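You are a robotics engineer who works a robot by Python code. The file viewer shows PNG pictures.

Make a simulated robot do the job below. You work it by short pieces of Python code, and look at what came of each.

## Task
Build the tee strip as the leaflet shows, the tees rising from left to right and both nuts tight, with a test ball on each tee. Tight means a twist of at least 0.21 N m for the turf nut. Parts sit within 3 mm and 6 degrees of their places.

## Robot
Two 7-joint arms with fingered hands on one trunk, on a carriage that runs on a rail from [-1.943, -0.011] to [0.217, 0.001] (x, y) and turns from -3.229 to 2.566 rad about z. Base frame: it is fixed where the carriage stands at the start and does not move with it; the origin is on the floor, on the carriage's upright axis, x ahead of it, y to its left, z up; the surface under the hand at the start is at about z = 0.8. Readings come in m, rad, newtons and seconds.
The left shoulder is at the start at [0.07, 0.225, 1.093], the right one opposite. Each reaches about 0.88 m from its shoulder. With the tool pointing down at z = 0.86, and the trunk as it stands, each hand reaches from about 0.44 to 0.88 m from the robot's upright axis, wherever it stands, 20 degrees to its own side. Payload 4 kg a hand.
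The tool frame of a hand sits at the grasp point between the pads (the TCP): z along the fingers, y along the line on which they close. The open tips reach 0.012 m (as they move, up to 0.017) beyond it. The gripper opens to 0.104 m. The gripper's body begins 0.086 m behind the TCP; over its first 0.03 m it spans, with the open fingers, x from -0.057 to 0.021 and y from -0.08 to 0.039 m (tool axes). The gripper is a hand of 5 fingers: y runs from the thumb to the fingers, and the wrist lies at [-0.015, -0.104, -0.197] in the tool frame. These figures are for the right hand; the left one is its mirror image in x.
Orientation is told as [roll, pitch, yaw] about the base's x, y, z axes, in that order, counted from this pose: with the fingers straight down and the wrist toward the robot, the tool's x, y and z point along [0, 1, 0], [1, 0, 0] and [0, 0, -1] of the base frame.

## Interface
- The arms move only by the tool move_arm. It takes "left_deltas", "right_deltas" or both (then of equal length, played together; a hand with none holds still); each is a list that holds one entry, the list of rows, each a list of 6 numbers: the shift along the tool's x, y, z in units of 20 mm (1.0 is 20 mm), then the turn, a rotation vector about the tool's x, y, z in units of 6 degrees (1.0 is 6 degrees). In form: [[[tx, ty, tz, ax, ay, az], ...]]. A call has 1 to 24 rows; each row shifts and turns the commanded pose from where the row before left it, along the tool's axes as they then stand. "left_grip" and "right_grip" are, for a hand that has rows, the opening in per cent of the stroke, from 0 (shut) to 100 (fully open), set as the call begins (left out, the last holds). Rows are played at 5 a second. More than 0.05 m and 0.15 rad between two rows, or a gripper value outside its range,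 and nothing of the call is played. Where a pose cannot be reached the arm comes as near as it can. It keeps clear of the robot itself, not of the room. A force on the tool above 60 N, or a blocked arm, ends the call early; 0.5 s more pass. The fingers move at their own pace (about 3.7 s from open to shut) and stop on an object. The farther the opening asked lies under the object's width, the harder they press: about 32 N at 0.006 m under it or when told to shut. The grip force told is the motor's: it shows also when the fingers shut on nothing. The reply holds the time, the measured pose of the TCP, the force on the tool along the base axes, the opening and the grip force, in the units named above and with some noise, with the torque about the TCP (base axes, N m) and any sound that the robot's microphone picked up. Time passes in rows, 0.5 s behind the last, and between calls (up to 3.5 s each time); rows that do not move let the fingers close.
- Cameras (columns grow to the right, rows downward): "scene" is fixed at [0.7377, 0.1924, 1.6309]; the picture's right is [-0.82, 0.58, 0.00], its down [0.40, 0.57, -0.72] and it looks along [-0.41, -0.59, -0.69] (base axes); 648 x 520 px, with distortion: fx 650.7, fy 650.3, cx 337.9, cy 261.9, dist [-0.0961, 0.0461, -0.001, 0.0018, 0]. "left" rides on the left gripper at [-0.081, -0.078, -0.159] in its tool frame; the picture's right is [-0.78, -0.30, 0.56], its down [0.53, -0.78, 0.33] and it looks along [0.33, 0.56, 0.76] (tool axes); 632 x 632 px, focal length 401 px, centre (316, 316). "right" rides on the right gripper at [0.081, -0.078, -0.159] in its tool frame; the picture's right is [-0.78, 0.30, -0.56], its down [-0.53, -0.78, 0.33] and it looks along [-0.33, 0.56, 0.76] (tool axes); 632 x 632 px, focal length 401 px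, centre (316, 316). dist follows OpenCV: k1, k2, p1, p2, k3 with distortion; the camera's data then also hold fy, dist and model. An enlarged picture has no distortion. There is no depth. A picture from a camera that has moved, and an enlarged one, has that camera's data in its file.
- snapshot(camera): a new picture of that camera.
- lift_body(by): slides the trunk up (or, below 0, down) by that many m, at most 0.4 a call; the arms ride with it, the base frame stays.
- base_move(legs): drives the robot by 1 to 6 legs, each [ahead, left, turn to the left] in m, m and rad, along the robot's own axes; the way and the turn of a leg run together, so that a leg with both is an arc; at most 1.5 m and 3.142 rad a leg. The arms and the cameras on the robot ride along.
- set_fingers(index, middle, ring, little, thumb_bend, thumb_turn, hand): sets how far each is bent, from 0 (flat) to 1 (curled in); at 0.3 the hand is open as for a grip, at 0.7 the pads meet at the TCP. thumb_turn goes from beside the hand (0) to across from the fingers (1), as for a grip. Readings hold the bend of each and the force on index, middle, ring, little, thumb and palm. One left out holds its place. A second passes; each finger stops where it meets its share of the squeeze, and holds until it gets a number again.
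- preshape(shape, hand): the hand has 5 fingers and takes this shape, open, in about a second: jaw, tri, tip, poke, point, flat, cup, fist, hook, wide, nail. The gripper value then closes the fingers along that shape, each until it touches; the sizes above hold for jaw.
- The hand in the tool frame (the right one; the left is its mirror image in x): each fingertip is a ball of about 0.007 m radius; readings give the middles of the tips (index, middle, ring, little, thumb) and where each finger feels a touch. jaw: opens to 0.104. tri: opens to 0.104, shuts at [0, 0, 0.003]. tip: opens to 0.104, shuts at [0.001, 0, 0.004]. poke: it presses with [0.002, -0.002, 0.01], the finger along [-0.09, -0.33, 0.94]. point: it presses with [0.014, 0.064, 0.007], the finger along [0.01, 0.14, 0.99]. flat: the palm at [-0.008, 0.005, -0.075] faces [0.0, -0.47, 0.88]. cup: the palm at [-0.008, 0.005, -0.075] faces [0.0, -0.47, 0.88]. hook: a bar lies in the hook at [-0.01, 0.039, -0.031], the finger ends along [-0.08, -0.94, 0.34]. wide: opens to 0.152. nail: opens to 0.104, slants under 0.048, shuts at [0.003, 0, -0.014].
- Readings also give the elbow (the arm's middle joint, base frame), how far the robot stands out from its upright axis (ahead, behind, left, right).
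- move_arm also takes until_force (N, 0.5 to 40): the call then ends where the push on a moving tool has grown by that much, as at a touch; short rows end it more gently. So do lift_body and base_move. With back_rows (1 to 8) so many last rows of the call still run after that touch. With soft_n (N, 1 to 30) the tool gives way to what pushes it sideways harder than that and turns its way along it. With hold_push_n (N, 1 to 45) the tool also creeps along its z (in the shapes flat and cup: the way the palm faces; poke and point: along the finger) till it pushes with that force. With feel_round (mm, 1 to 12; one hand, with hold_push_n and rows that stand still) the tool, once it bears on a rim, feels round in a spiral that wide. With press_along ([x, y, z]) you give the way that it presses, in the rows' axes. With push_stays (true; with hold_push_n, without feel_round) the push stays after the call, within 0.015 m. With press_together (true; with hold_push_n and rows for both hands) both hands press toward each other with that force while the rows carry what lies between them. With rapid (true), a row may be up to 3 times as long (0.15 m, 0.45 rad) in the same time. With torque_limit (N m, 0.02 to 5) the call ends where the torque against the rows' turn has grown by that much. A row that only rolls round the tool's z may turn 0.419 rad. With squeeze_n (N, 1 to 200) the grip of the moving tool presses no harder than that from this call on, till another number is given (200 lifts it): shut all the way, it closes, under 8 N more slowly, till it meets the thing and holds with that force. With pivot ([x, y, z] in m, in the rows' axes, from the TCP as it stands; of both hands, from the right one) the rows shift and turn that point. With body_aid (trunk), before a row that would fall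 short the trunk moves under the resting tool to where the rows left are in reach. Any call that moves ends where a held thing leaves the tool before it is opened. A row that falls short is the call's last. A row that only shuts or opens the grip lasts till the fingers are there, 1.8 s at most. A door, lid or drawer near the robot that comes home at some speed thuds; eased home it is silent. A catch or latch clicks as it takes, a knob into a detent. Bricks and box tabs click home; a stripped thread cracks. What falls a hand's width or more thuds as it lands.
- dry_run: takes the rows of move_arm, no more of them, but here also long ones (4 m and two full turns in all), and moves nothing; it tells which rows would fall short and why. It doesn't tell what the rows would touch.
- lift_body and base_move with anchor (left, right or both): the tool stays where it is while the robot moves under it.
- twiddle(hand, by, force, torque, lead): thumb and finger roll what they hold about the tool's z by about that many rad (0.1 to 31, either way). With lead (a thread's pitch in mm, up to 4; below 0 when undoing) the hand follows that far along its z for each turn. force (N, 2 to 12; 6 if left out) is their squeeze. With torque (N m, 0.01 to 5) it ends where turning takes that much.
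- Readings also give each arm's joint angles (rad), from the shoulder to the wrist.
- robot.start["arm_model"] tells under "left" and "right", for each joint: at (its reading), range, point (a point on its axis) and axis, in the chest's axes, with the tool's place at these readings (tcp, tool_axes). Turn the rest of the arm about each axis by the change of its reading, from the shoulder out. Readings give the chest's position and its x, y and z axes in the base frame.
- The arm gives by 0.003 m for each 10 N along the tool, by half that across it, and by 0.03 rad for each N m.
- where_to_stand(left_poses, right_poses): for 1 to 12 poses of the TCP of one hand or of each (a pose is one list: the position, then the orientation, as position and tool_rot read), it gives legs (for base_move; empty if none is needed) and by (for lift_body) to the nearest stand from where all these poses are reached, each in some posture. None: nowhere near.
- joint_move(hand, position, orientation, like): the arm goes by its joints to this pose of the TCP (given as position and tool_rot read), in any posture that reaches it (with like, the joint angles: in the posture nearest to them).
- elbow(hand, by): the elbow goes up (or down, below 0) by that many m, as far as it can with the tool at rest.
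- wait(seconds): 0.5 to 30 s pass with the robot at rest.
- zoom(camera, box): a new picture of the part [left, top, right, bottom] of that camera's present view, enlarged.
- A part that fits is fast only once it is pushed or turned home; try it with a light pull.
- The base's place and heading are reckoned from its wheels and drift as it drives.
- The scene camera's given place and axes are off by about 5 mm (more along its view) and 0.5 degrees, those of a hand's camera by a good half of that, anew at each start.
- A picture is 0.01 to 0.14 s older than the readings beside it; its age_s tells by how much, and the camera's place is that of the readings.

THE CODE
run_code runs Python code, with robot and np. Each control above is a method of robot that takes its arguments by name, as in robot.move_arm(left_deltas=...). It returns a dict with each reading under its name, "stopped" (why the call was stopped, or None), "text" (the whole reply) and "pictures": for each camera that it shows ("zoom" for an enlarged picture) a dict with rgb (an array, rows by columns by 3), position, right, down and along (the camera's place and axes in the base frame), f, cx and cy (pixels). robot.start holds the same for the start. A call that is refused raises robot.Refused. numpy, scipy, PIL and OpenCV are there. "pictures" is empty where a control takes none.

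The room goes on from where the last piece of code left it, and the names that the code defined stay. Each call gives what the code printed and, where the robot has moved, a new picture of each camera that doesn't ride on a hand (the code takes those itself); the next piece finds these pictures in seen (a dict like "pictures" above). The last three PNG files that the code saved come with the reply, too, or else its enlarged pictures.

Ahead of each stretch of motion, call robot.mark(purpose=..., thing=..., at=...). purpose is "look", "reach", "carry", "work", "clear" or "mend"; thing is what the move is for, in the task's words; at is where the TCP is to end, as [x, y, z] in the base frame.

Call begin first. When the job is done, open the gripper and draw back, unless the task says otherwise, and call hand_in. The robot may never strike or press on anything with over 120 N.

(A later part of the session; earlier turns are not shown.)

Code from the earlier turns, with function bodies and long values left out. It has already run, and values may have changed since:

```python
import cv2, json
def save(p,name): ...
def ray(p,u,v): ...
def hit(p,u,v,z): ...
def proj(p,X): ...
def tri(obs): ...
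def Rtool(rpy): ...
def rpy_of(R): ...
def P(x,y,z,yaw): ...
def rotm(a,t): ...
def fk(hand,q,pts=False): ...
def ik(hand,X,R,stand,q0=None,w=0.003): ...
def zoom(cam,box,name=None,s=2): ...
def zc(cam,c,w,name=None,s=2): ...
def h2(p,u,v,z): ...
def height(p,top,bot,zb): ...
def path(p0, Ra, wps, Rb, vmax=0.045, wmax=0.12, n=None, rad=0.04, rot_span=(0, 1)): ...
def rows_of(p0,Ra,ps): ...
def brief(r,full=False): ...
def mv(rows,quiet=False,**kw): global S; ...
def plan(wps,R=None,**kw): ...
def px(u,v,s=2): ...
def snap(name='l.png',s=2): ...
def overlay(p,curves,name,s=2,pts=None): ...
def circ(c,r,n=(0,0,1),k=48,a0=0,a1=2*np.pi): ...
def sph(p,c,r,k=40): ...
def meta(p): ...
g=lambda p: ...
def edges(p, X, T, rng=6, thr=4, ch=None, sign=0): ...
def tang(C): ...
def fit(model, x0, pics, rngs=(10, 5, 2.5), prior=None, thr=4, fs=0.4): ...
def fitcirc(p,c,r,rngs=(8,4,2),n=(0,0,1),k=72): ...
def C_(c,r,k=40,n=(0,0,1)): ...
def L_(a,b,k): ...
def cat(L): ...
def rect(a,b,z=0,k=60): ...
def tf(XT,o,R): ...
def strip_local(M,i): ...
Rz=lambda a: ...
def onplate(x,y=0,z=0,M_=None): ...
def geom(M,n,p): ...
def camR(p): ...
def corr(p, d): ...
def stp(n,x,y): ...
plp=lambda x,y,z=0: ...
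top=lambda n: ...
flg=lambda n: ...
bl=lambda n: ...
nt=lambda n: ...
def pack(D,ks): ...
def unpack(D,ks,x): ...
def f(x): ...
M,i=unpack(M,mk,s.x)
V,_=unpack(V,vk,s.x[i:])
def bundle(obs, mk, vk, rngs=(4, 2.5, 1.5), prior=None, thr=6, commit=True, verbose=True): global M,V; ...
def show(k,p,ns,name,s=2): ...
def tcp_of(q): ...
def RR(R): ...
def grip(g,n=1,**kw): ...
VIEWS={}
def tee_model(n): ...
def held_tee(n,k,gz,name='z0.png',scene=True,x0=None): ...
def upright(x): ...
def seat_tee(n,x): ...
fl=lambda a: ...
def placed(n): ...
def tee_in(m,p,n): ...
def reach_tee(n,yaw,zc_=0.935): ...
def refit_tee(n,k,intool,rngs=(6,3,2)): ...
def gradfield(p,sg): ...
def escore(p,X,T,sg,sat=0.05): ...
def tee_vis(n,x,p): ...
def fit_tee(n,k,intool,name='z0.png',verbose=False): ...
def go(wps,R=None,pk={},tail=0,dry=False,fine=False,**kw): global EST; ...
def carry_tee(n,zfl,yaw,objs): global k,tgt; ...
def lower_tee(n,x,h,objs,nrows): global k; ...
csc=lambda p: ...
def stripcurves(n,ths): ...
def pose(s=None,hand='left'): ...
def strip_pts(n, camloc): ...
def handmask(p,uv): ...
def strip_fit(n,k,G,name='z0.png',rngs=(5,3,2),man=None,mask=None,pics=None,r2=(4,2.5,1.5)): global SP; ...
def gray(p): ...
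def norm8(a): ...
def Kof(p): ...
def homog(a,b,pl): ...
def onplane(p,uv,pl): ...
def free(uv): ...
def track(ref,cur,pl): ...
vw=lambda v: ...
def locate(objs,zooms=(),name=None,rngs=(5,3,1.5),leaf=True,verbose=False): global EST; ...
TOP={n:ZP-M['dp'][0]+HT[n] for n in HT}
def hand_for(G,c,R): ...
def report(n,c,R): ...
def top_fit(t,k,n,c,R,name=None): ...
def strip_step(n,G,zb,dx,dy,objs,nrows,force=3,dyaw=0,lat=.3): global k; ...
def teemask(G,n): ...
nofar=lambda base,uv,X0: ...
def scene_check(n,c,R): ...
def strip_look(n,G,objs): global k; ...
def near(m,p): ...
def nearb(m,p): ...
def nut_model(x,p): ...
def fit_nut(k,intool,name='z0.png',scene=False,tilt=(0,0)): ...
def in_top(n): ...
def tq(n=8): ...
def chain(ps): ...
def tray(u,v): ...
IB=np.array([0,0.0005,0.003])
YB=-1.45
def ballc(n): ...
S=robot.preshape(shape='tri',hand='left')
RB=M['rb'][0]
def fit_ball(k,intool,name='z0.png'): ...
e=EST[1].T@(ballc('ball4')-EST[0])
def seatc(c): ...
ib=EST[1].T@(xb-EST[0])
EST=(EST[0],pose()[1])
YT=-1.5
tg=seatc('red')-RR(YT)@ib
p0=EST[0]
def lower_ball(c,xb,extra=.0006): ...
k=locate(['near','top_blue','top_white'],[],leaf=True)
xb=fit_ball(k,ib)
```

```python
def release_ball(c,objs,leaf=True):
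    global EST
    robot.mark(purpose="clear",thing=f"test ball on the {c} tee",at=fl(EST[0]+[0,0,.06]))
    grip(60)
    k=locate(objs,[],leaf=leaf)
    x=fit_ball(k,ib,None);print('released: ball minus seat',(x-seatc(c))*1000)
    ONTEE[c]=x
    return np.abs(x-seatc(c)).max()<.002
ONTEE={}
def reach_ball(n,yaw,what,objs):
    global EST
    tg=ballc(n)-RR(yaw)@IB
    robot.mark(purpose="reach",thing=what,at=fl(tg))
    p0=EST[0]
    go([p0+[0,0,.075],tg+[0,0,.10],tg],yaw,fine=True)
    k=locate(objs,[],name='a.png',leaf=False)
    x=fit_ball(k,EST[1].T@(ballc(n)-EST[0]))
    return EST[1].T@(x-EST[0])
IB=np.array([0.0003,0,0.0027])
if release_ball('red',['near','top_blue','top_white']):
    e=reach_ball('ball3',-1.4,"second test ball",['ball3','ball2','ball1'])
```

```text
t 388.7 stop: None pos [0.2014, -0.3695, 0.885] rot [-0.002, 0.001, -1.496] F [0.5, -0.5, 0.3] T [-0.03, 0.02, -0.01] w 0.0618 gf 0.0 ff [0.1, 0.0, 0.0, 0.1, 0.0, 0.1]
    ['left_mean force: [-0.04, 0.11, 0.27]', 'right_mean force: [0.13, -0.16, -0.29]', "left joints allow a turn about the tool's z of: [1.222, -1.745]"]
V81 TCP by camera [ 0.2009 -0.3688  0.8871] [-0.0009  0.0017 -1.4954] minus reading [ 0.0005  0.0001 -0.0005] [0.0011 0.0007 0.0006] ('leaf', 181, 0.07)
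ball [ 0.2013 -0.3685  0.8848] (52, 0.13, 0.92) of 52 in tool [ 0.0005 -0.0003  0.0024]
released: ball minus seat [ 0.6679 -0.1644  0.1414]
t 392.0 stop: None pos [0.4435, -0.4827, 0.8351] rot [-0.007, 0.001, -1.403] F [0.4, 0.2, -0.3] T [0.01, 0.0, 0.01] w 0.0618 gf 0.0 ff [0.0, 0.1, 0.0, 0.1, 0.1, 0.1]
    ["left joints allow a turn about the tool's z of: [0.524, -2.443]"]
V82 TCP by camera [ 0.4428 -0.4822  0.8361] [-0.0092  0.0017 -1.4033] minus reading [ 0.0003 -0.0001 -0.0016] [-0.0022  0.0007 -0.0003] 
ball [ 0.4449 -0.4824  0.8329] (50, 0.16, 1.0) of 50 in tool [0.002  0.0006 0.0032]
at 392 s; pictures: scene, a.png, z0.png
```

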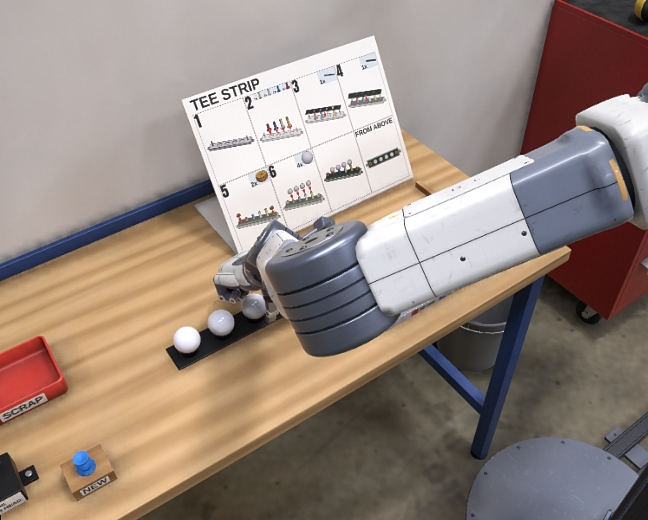

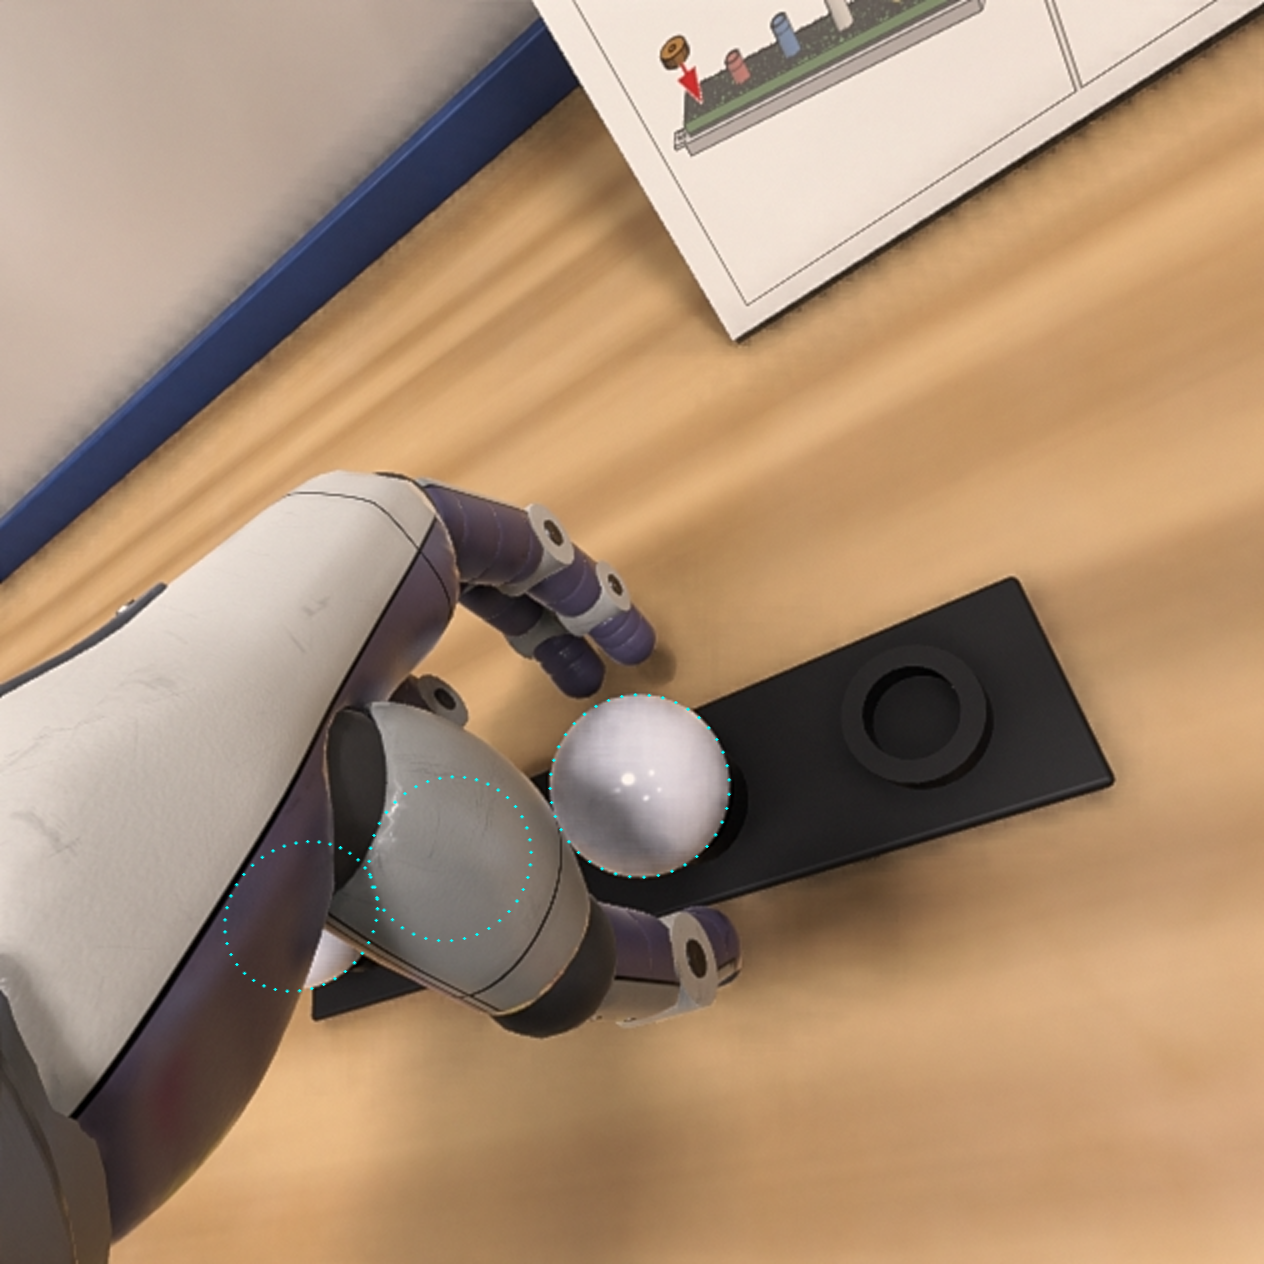

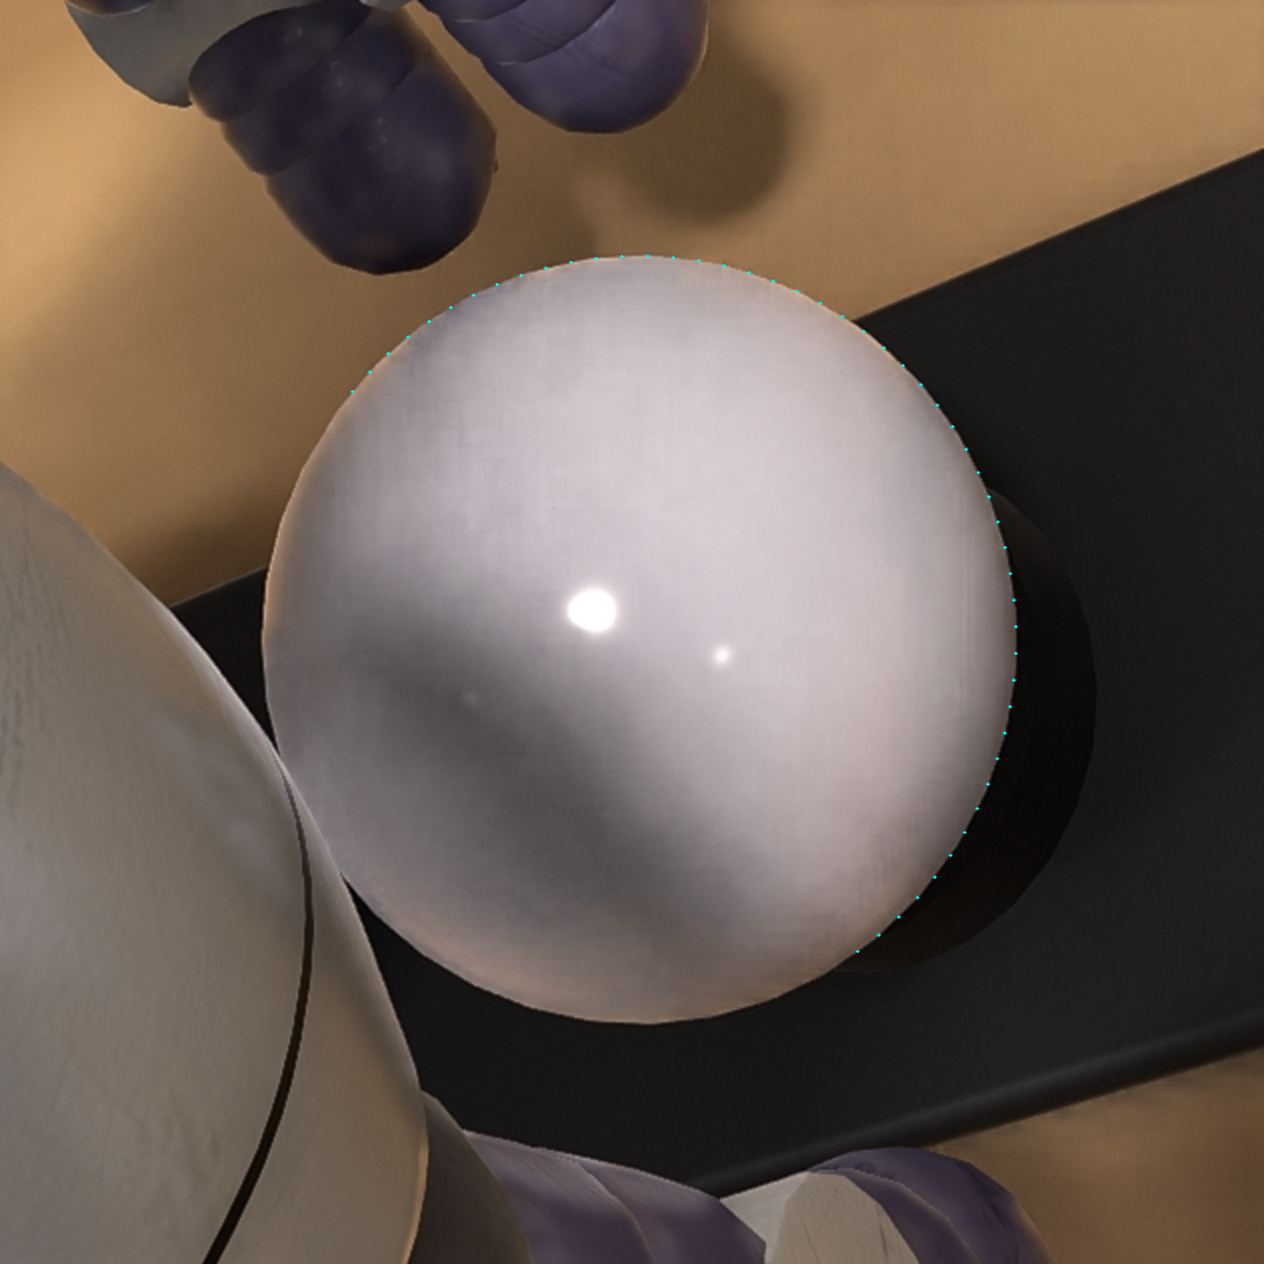

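```python
def close_ball(e,objs):
    global EST,ib
    d=e-IB;d[np.abs(d)<.0006]=0;p1=EST[0]+EST[1]@d
    if np.any(d): mv([[*fl(d/.02),0,0,0]]+[[0]*6]*7,left_grip=0,squeeze_n=6)
    else: grip(0,squeeze_n=6)
    k=locate(objs,[],leaf=False)
    x=fit_ball(k,IB,None);ib=EST[1].T@(x-EST[0]);EST=(EST[0],pose()[1])
    ff=S['left_finger forces']
    return ff[4]>2.5 and min(ff[:2])>.8 and np.abs(ib-IB).max()<.0025
def carry_ball(c,what,objs,yaw=-1.5,up=.10,over=.065,leaf=True):
    tg=seatc(c)-RR(yaw)@ib
    robot.mark(purpose="carry",thing=f"{what} onto the {c} tee",at=fl(tg))
    p0=EST[0]
    go([p0+[0,0,up],tg+[0,0,over],tg+[0,0,.012]],yaw,fine=True,pk=dict(vmax=.043))
    k=locate(objs,[],name='a.png',leaf=leaf)
    xb=fit_ball(k,ib);print('ball minus seat',(xb-seatc(c))*1000)
    return xb
OBB=['near','top_white','top_yellow']
if close_ball(e,['ball3','ball2','ball1']):
    xb=carry_ball('blue',"second test ball",OBB)
```

```text
t 394.1 stop: None pos [0.4463, -0.4827, 0.8334] rot [-0.007, 0.001, -1.403] F [0.7, -0.5, 0.4] T [0.0, -0.02, -0.03] w 0.0353 gf 6.7 ff [3.1, 3.6, 0.0, 0.1, 6.5, 0.0]
    ['left_mean force: [0.09, -0.33, 0.28]', 'left_touch: [[-0.0066, 0.0194, 0.0041], [0.0069, 0.0186, 0.004], -, -, [0.0004, -0.0214, 0.0028]]', 'right_mean force: [-0.13, 0.08, -0.01]', "left joints allow a turn about the tool's z of: [0.524, -2.269]"]
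V83 TCP by camera [ 0.4439 -0.4837  0.8359] [-0.0086  0.0005 -1.4006] minus reading [-0.0014 -0.0016 -0.0001] [-0.0016 -0.0005  0.0024] 
ball [ 0.4448 -0.4822  0.8332] (49, 0.12, 1.0) of 49 in tool [ 0.0011 -0.0013  0.0027]
t 397.7 stop: None pos [0.138, -0.3706, 0.9077] rot [0.001, 0.003, -1.497] F [1.1, -0.5, -0.6] T [-0.02, 0.0, -0.01] w 0.0356 gf 6.2 ff [3.0, 3.5, 0.1, 0.0, 6.3, 0.1]
    ['left_touch: [[-0.0077, 0.0187, 0.0042], [0.0071, 0.0186, 0.0039], -, -, [-0.0007, -0.0219, 0.0033]]', "left joints allow a turn about the tool's z of: [1.396, -0.873]"]
V84 TCP by camera [ 0.1371 -0.3695  0.91  ] [ 0.0021  0.0044 -1.4978] minus reading [ 0.0001  0.0005 -0.0003] [ 0.0011  0.0014 -0.0008] ('leaf', 200, 0.04)
ball [ 0.1381 -0.3682  0.9073] (46, 0.17, 1.0) of 46 in tool [ 0.0011 -0.0013  0.0026]
ball minus seat [-0.7351  0.3422 10.7294]
at 398 s; pictures: scene, a.png, z0.png
```

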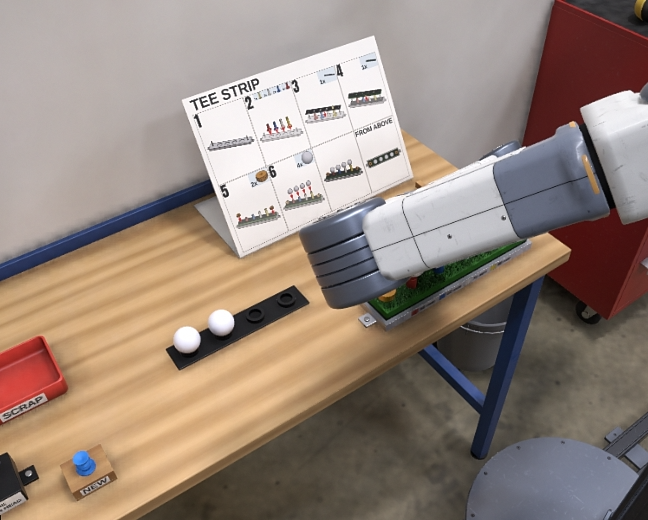

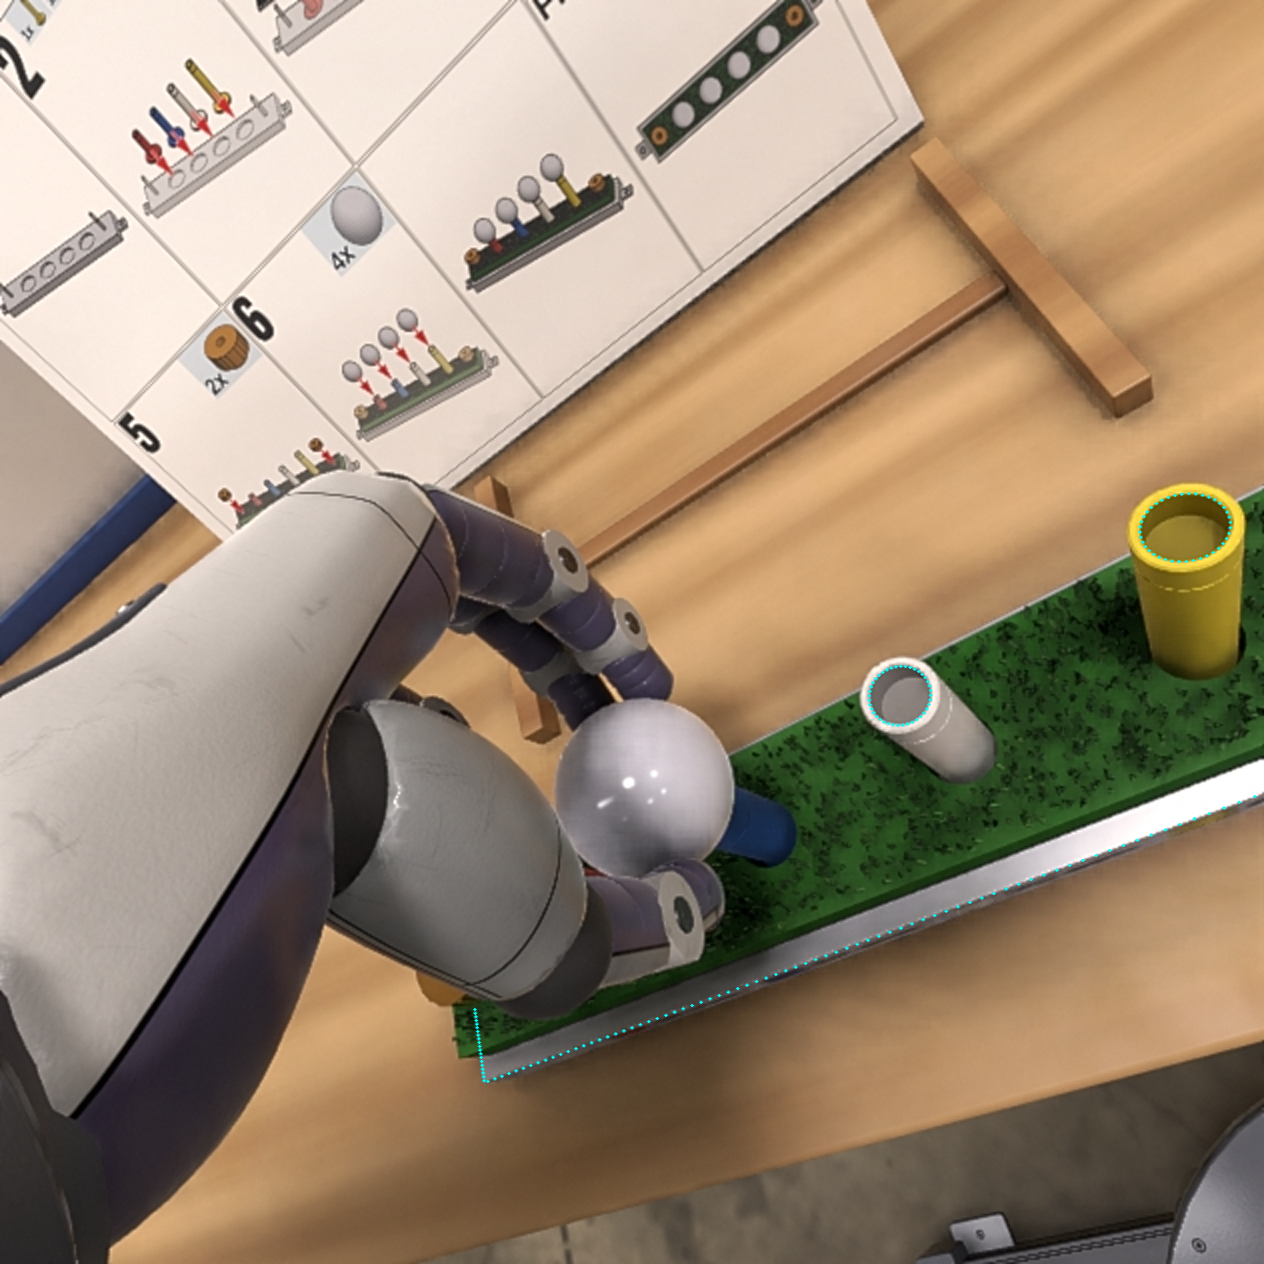

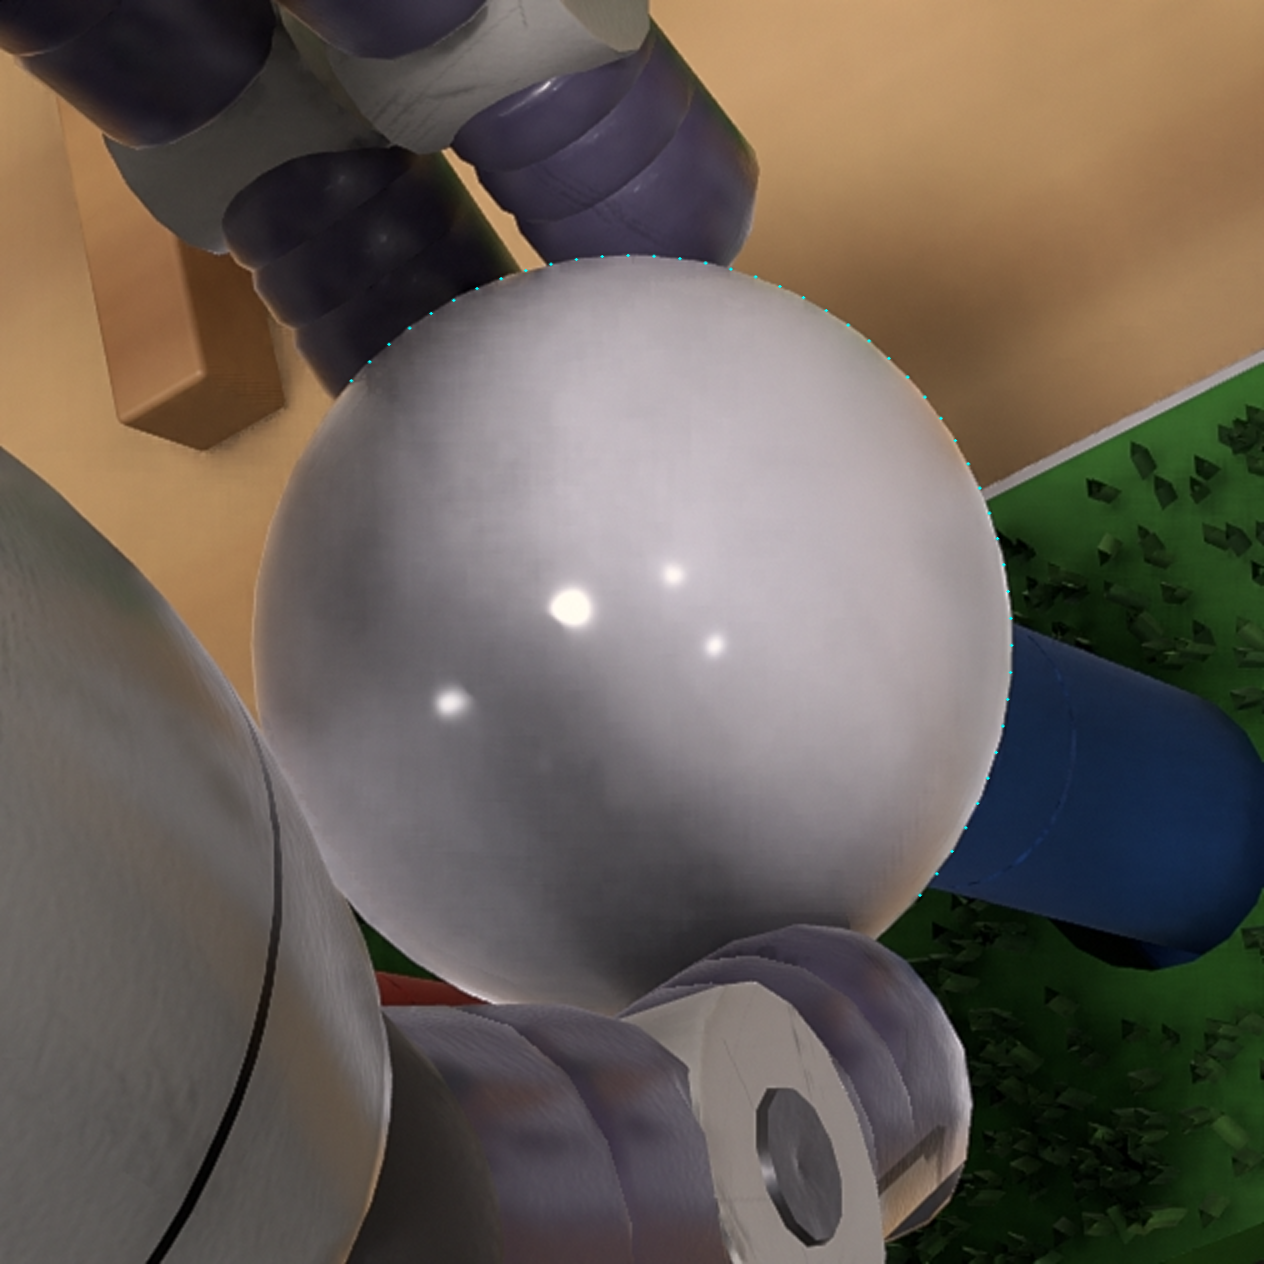

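```python
def set_ball(c,xb,objs,leaf=True):
    lower_ball(c,xb,extra=.0003)
    k=locate(objs,[],leaf=leaf)
    xb=fit_ball(k,ib,'z1.png');d=(xb-seatc(c));print('ball minus seat',d*1000)
    return np.hypot(*d[:2])<.0015 and d[2]<.0012
if set_ball('blue',xb,OBB) and release_ball('blue',OBB):
    e=reach_ball('ball2',-1.35,"third test ball",['ball2','ball1'])
```

```text
t 399.0 stop: None pos [0.139, -0.3696, 0.8974] rot [0.001, 0.003, -1.497] F [0.0, 0.0, 0.6] T [-0.02, -0.05, 0.01] w 0.0357 gf 5.9 ff [3.0, 3.6, 0.0, 0.0, 6.5, 0.1]
    ['left_touch: [[-0.0064, 0.0189, 0.0045], [0.0072, 0.0194, 0.0044], -, -, [-0.0005, -0.0222, 0.0026]]', "left joints allow a turn about the tool's z of: [1.396, -1.571]"]
V85 TCP by camera [ 0.1398 -0.3696  0.8997] [ 0.0031  0.0038 -1.4969] minus reading [ 0.0018 -0.0006 -0.0003] [0.0021 0.0008 0.0001] ('leaf', 207, 0.05)
ball [ 0.1409 -0.3683  0.897 ] (46, 0.17, 1.0) of 46 in tool [ 0.0011 -0.0012  0.0027]
ball minus seat [2.0261 0.2542 0.3954]
at 399 s; pictures: scene, z1.png
```

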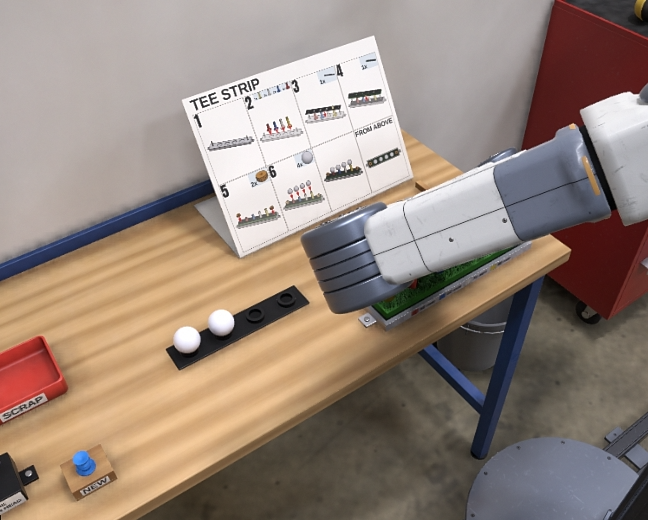

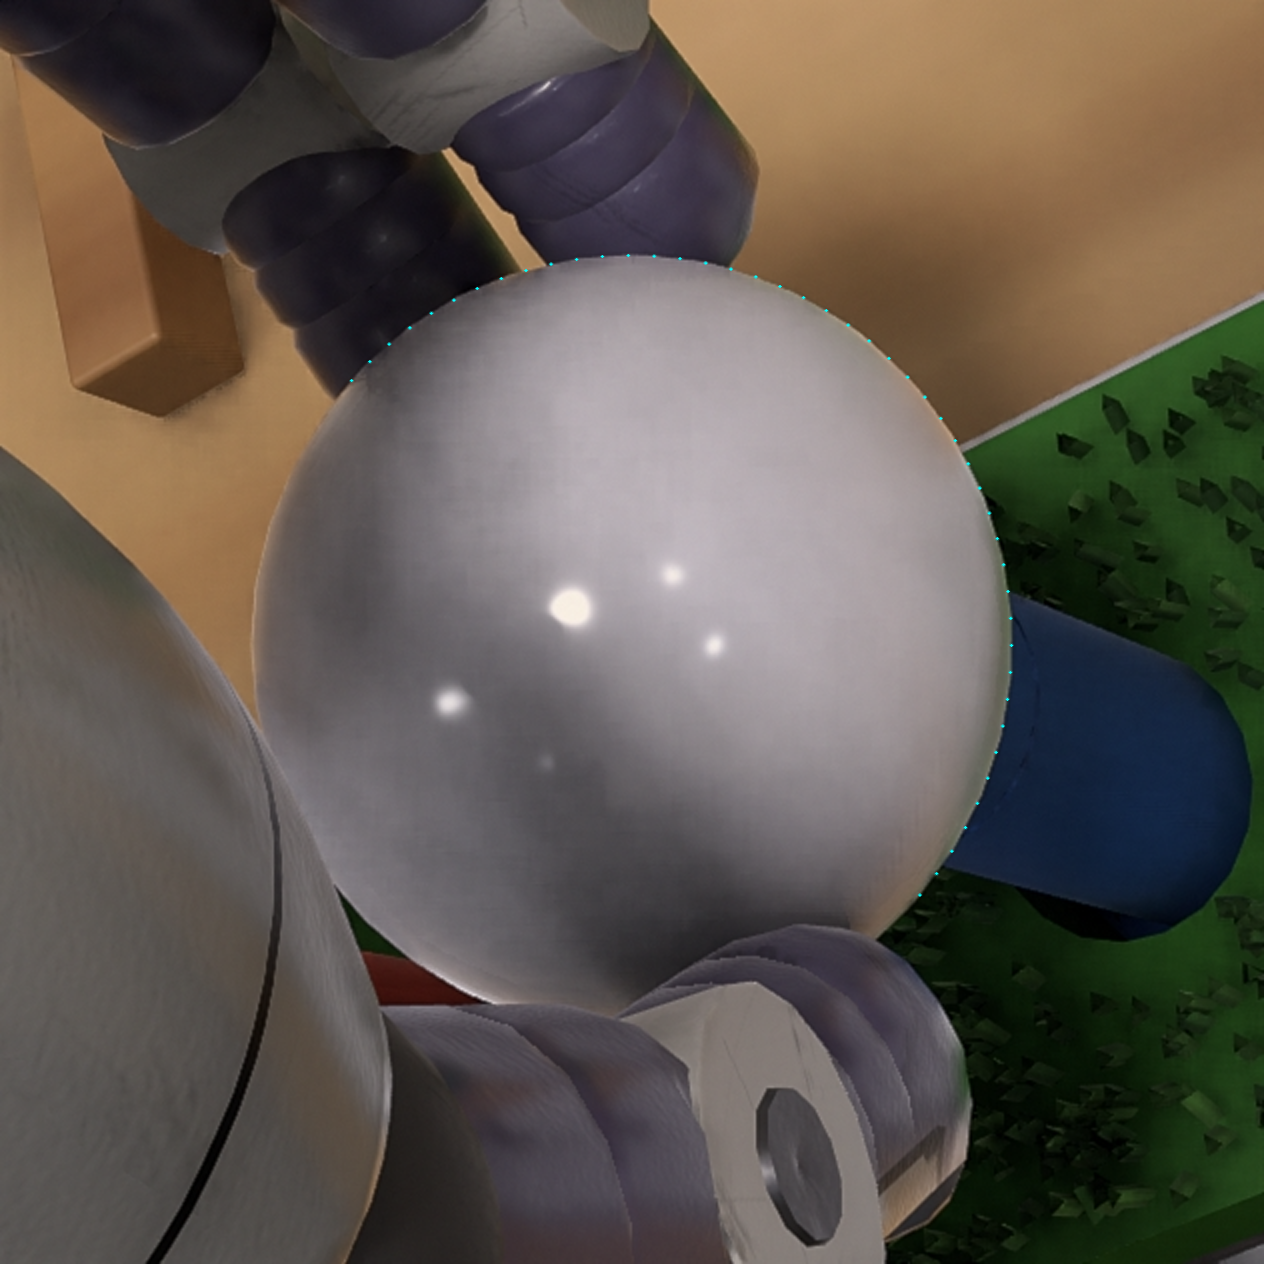

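```python
def nudge(c,d,objs,leaf=True):
    p0,R0_=EST;mv(rows_of(p0,R0_,[(p0+d,R0_)]))
    k=locate(objs,[],leaf=leaf)
    xb=fit_ball(k,ib,None);d=(xb-seatc(c));print('ball minus seat',d*1000)
    return np.hypot(*d[:2])<.0015 and d[2]<.0012
if nudge('blue',np.array([-.0014,0,-.0002]),OBB) and release_ball('blue',OBB):
    e=reach_ball('ball2',-1.35,"third test ball",['ball2','ball1'])
```

```text
t 399.6 stop: None pos [0.1382, -0.3704, 0.8971] rot [0.003, 0.003, -1.497] F [0.0, 0.3, 1.7] T [-0.02, 0.0, -0.01] w 0.036 gf 6.0 ff [2.8, 3.7, 0.0, 0.0, 6.3, 0.1]
    ['left_touch: [[-0.0066, 0.0187, 0.0041], [0.0071, 0.0182, 0.0037], -, -, [0.0001, -0.0218, 0.0025]]', "left joints allow a turn about the tool's z of: [1.396, -1.571]"]
V86 TCP by camera [ 0.138  -0.37    0.8989] [ 0.0027  0.0037 -1.4974] minus reading [ 0.0008 -0.0002 -0.0008] [-0.0003  0.0007 -0.0004] ('leaf', 206, 0.05)
ball [ 0.1391 -0.3687  0.8966] (48, 0.17, 0.98) of 48 in tool [ 0.0012 -0.0013  0.0023]
ball minus seat [ 0.2805 -0.1636  0.0127]
t 401.2 stop: None pos [0.1385, -0.3713, 0.8964] rot [0.001, 0.003, -1.497] F [-0.5, 0.6, 0.7] T [0.0, 0.02, 0.0] w 0.0624 gf 0.1 ff [0.0, 0.1, 0.1, 0.1, 0.0, 0.1]
    ['left_mean force: [0.04, -0.1, 0.41]', 'right_mean force: [-0.1, -0.01, -0.07]', "left joints allow a turn about the tool's z of: [1.396, -1.571]"]
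V87 TCP by camera [ 0.1379 -0.3699  0.8984] [ 0.0025  0.0043 -1.4977] minus reading [ 0.0004  0.0008 -0.0006] [ 0.0015  0.0013 -0.0007] ('leaf', 216, 0.06)
ball [ 0.1395 -0.3686  0.8965] (51, 0.16, 1.0) of 51 in tool [ 0.0017 -0.0012  0.0019]
released: ball minus seat [ 0.6624 -0.0628 -0.1569]
t 404.9 stop: None pos [0.5072, -0.4829, 0.8366] rot [0.004, 0.001, -1.353] F [0.0, -0.9, 0.6] T [-0.01, 0.0, 0.01] w 0.0626 gf 0.1 ff [0.0, 0.0, 0.0, 0.0, 0.1, 0.0]
    ["left joints allow a turn about the tool's z of: [0.175, -2.094]"]
V88 TCP by camera [ 0.5064 -0.4837  0.8387] [ 0.0019 -0.0013 -1.3523] minus reading [ 0.0002 -0.0014 -0.0005] [-0.0021 -0.0023  0.0007] 
ball [ 0.507  -0.4823  0.8328] (53, 0.13, 1.0) of 53 in tool [ 0.0009 -0.0012  0.0059]
at 405 s; pictures: scene, a.png, z0.png
```

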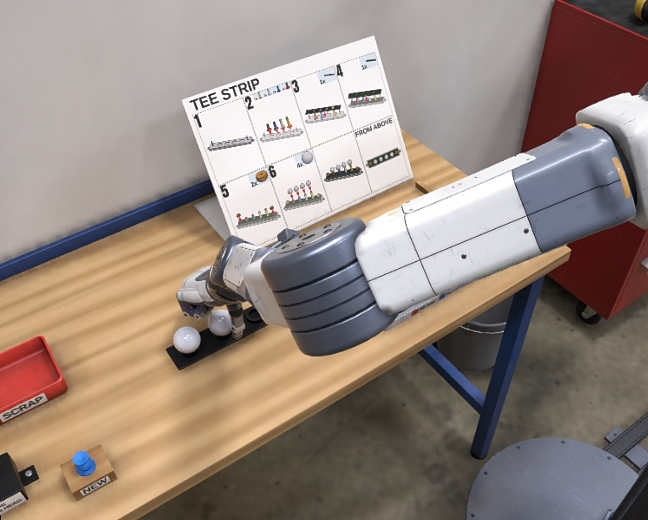

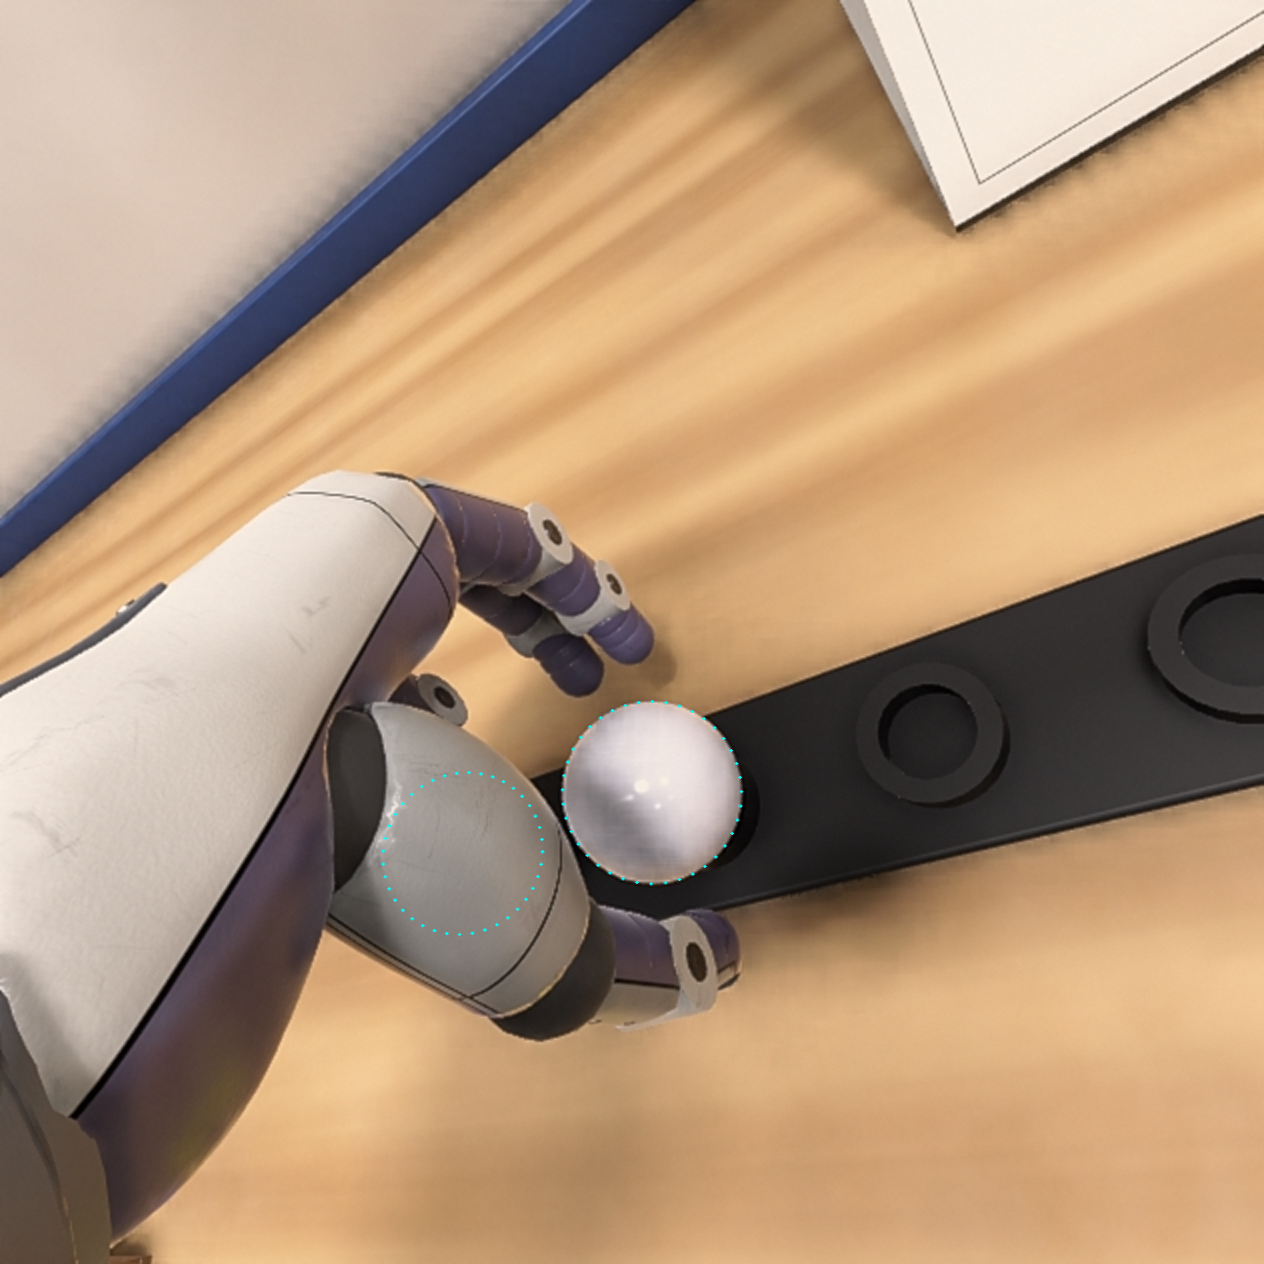

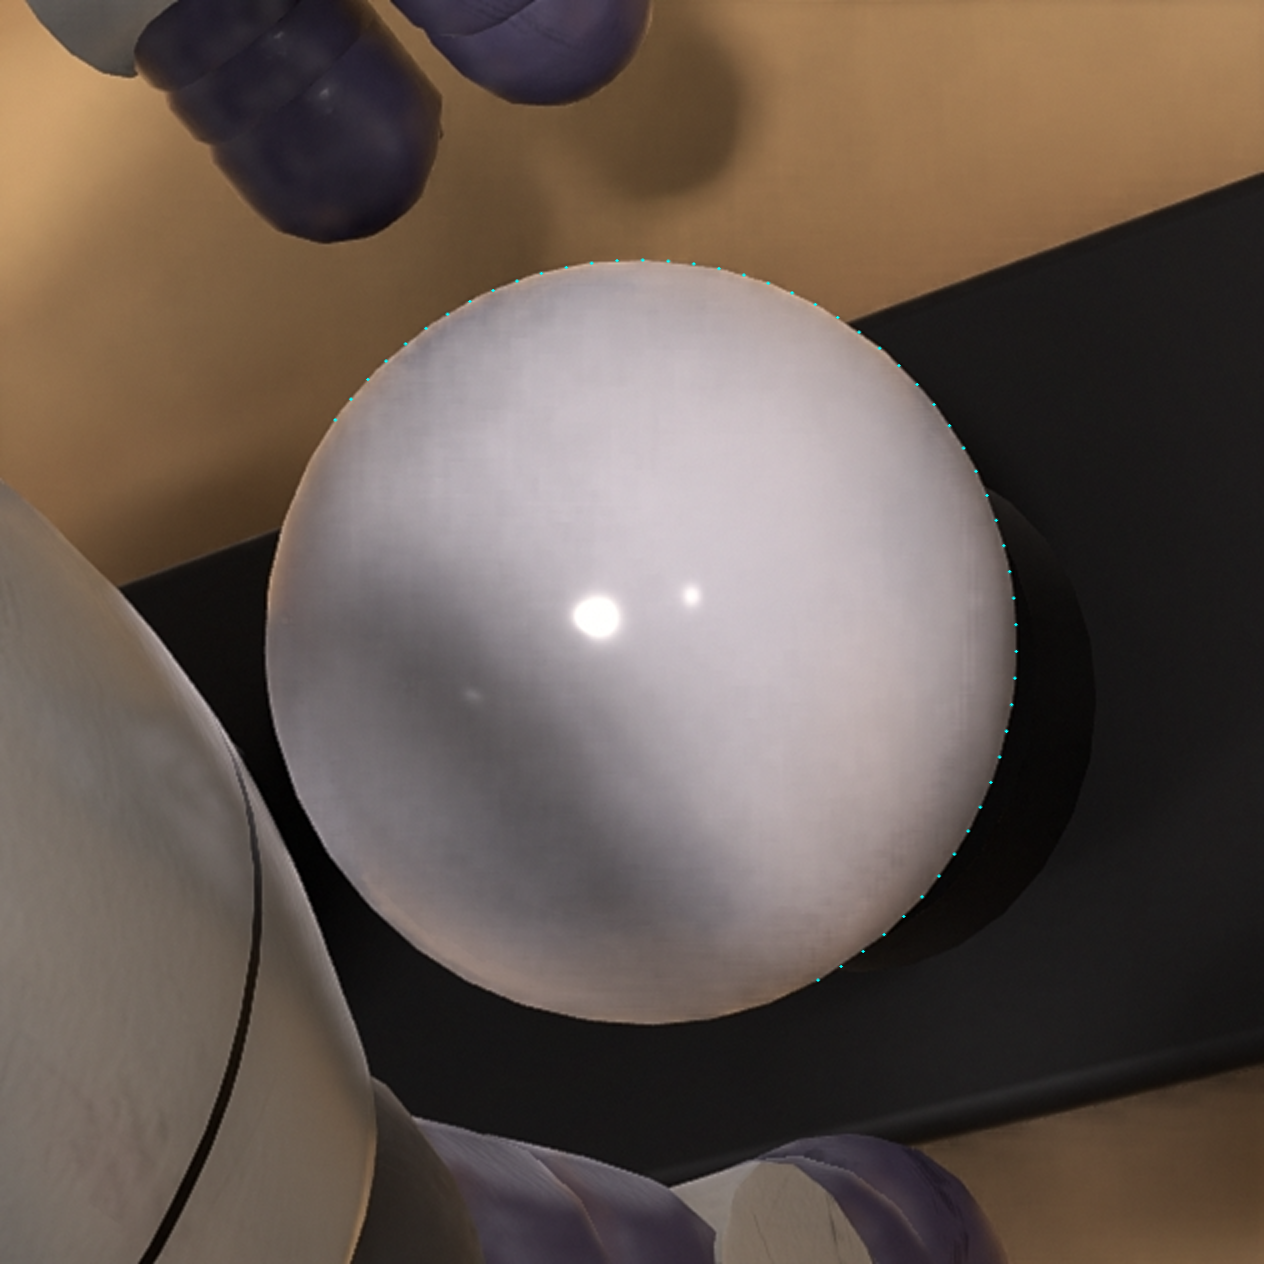

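```python
def seatc(c): return np.r_[M['in_'+c][:2]+[.0005,-.0001],TOP[c]+0.0202]
OBW=['near','plate','top_yellow']
if close_ball(e,['ball2']):
    xb=carry_ball('white',"third test ball",OBW,yaw=-1.55)
```

```text
t 407.0 stop: None pos [0.5073, -0.482, 0.8342] rot [0.004, 0.001, -1.353] F [0.4, -0.6, -0.3] T [-0.01, 0.0, 0.02] w 0.037 gf 4.9 ff [2.0, 3.0, 0.0, 0.0, 4.6, 0.1]
    ['left_mean force: [-0.08, 0.0, 0.18]', 'left_touch: [[-0.0066, 0.0186, 0.0023], [0.0063, 0.0183, 0.0043], -, -, [0.0001, -0.0218, 0.0037]]', 'right_mean force: [-0.12, 0.03, -0.27]', "left joints allow a turn about the tool's z of: [0.175, -2.094]"]
V89 TCP by camera [ 0.5061 -0.4833  0.8343] [ 0.002  -0.0004 -1.3548] minus reading [-0.0002 -0.0019 -0.0025] [-0.002  -0.0014 -0.0018] 
ball [ 0.5067 -0.482   0.8335] (48, 0.16, 1.0) of 48 in tool [ 0.0008 -0.0012  0.0009]
t 411.1 stop: None pos [0.0794, -0.369, 0.9208] rot [-0.003, -0.001, -1.547] F [0.0, -0.2, -0.3] T [0.0, 0.01, -0.02] w 0.0356 gf 5.9 ff [2.4, 3.3, 0.0, 0.0, 5.7, 0.0]
    ['left_touch: [[-0.0075, 0.0196, 0.0043], [0.007, 0.0203, 0.0045], -, -, [0.0, -0.0222, 0.0021]]', "left joints allow a turn about the tool's z of: [1.396, -1.396]"]
V90 TCP by camera [ 0.0785 -0.3674  0.9224] [-0.0029 -0.0009 -1.5489] minus reading [ 0.0001  0.001  -0.001 ] [ 0.0001  0.0001 -0.0019] ('leaf', 161, 0.06)
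ball [ 0.0791 -0.3664  0.9213] (47, 0.18, 1.0) of 47 in tool [ 0.0006 -0.001   0.0011]
ball minus seat [ 0.7941  2.0796 11.6761]
at 411 s; pictures: scene, a.png, z0.png
```

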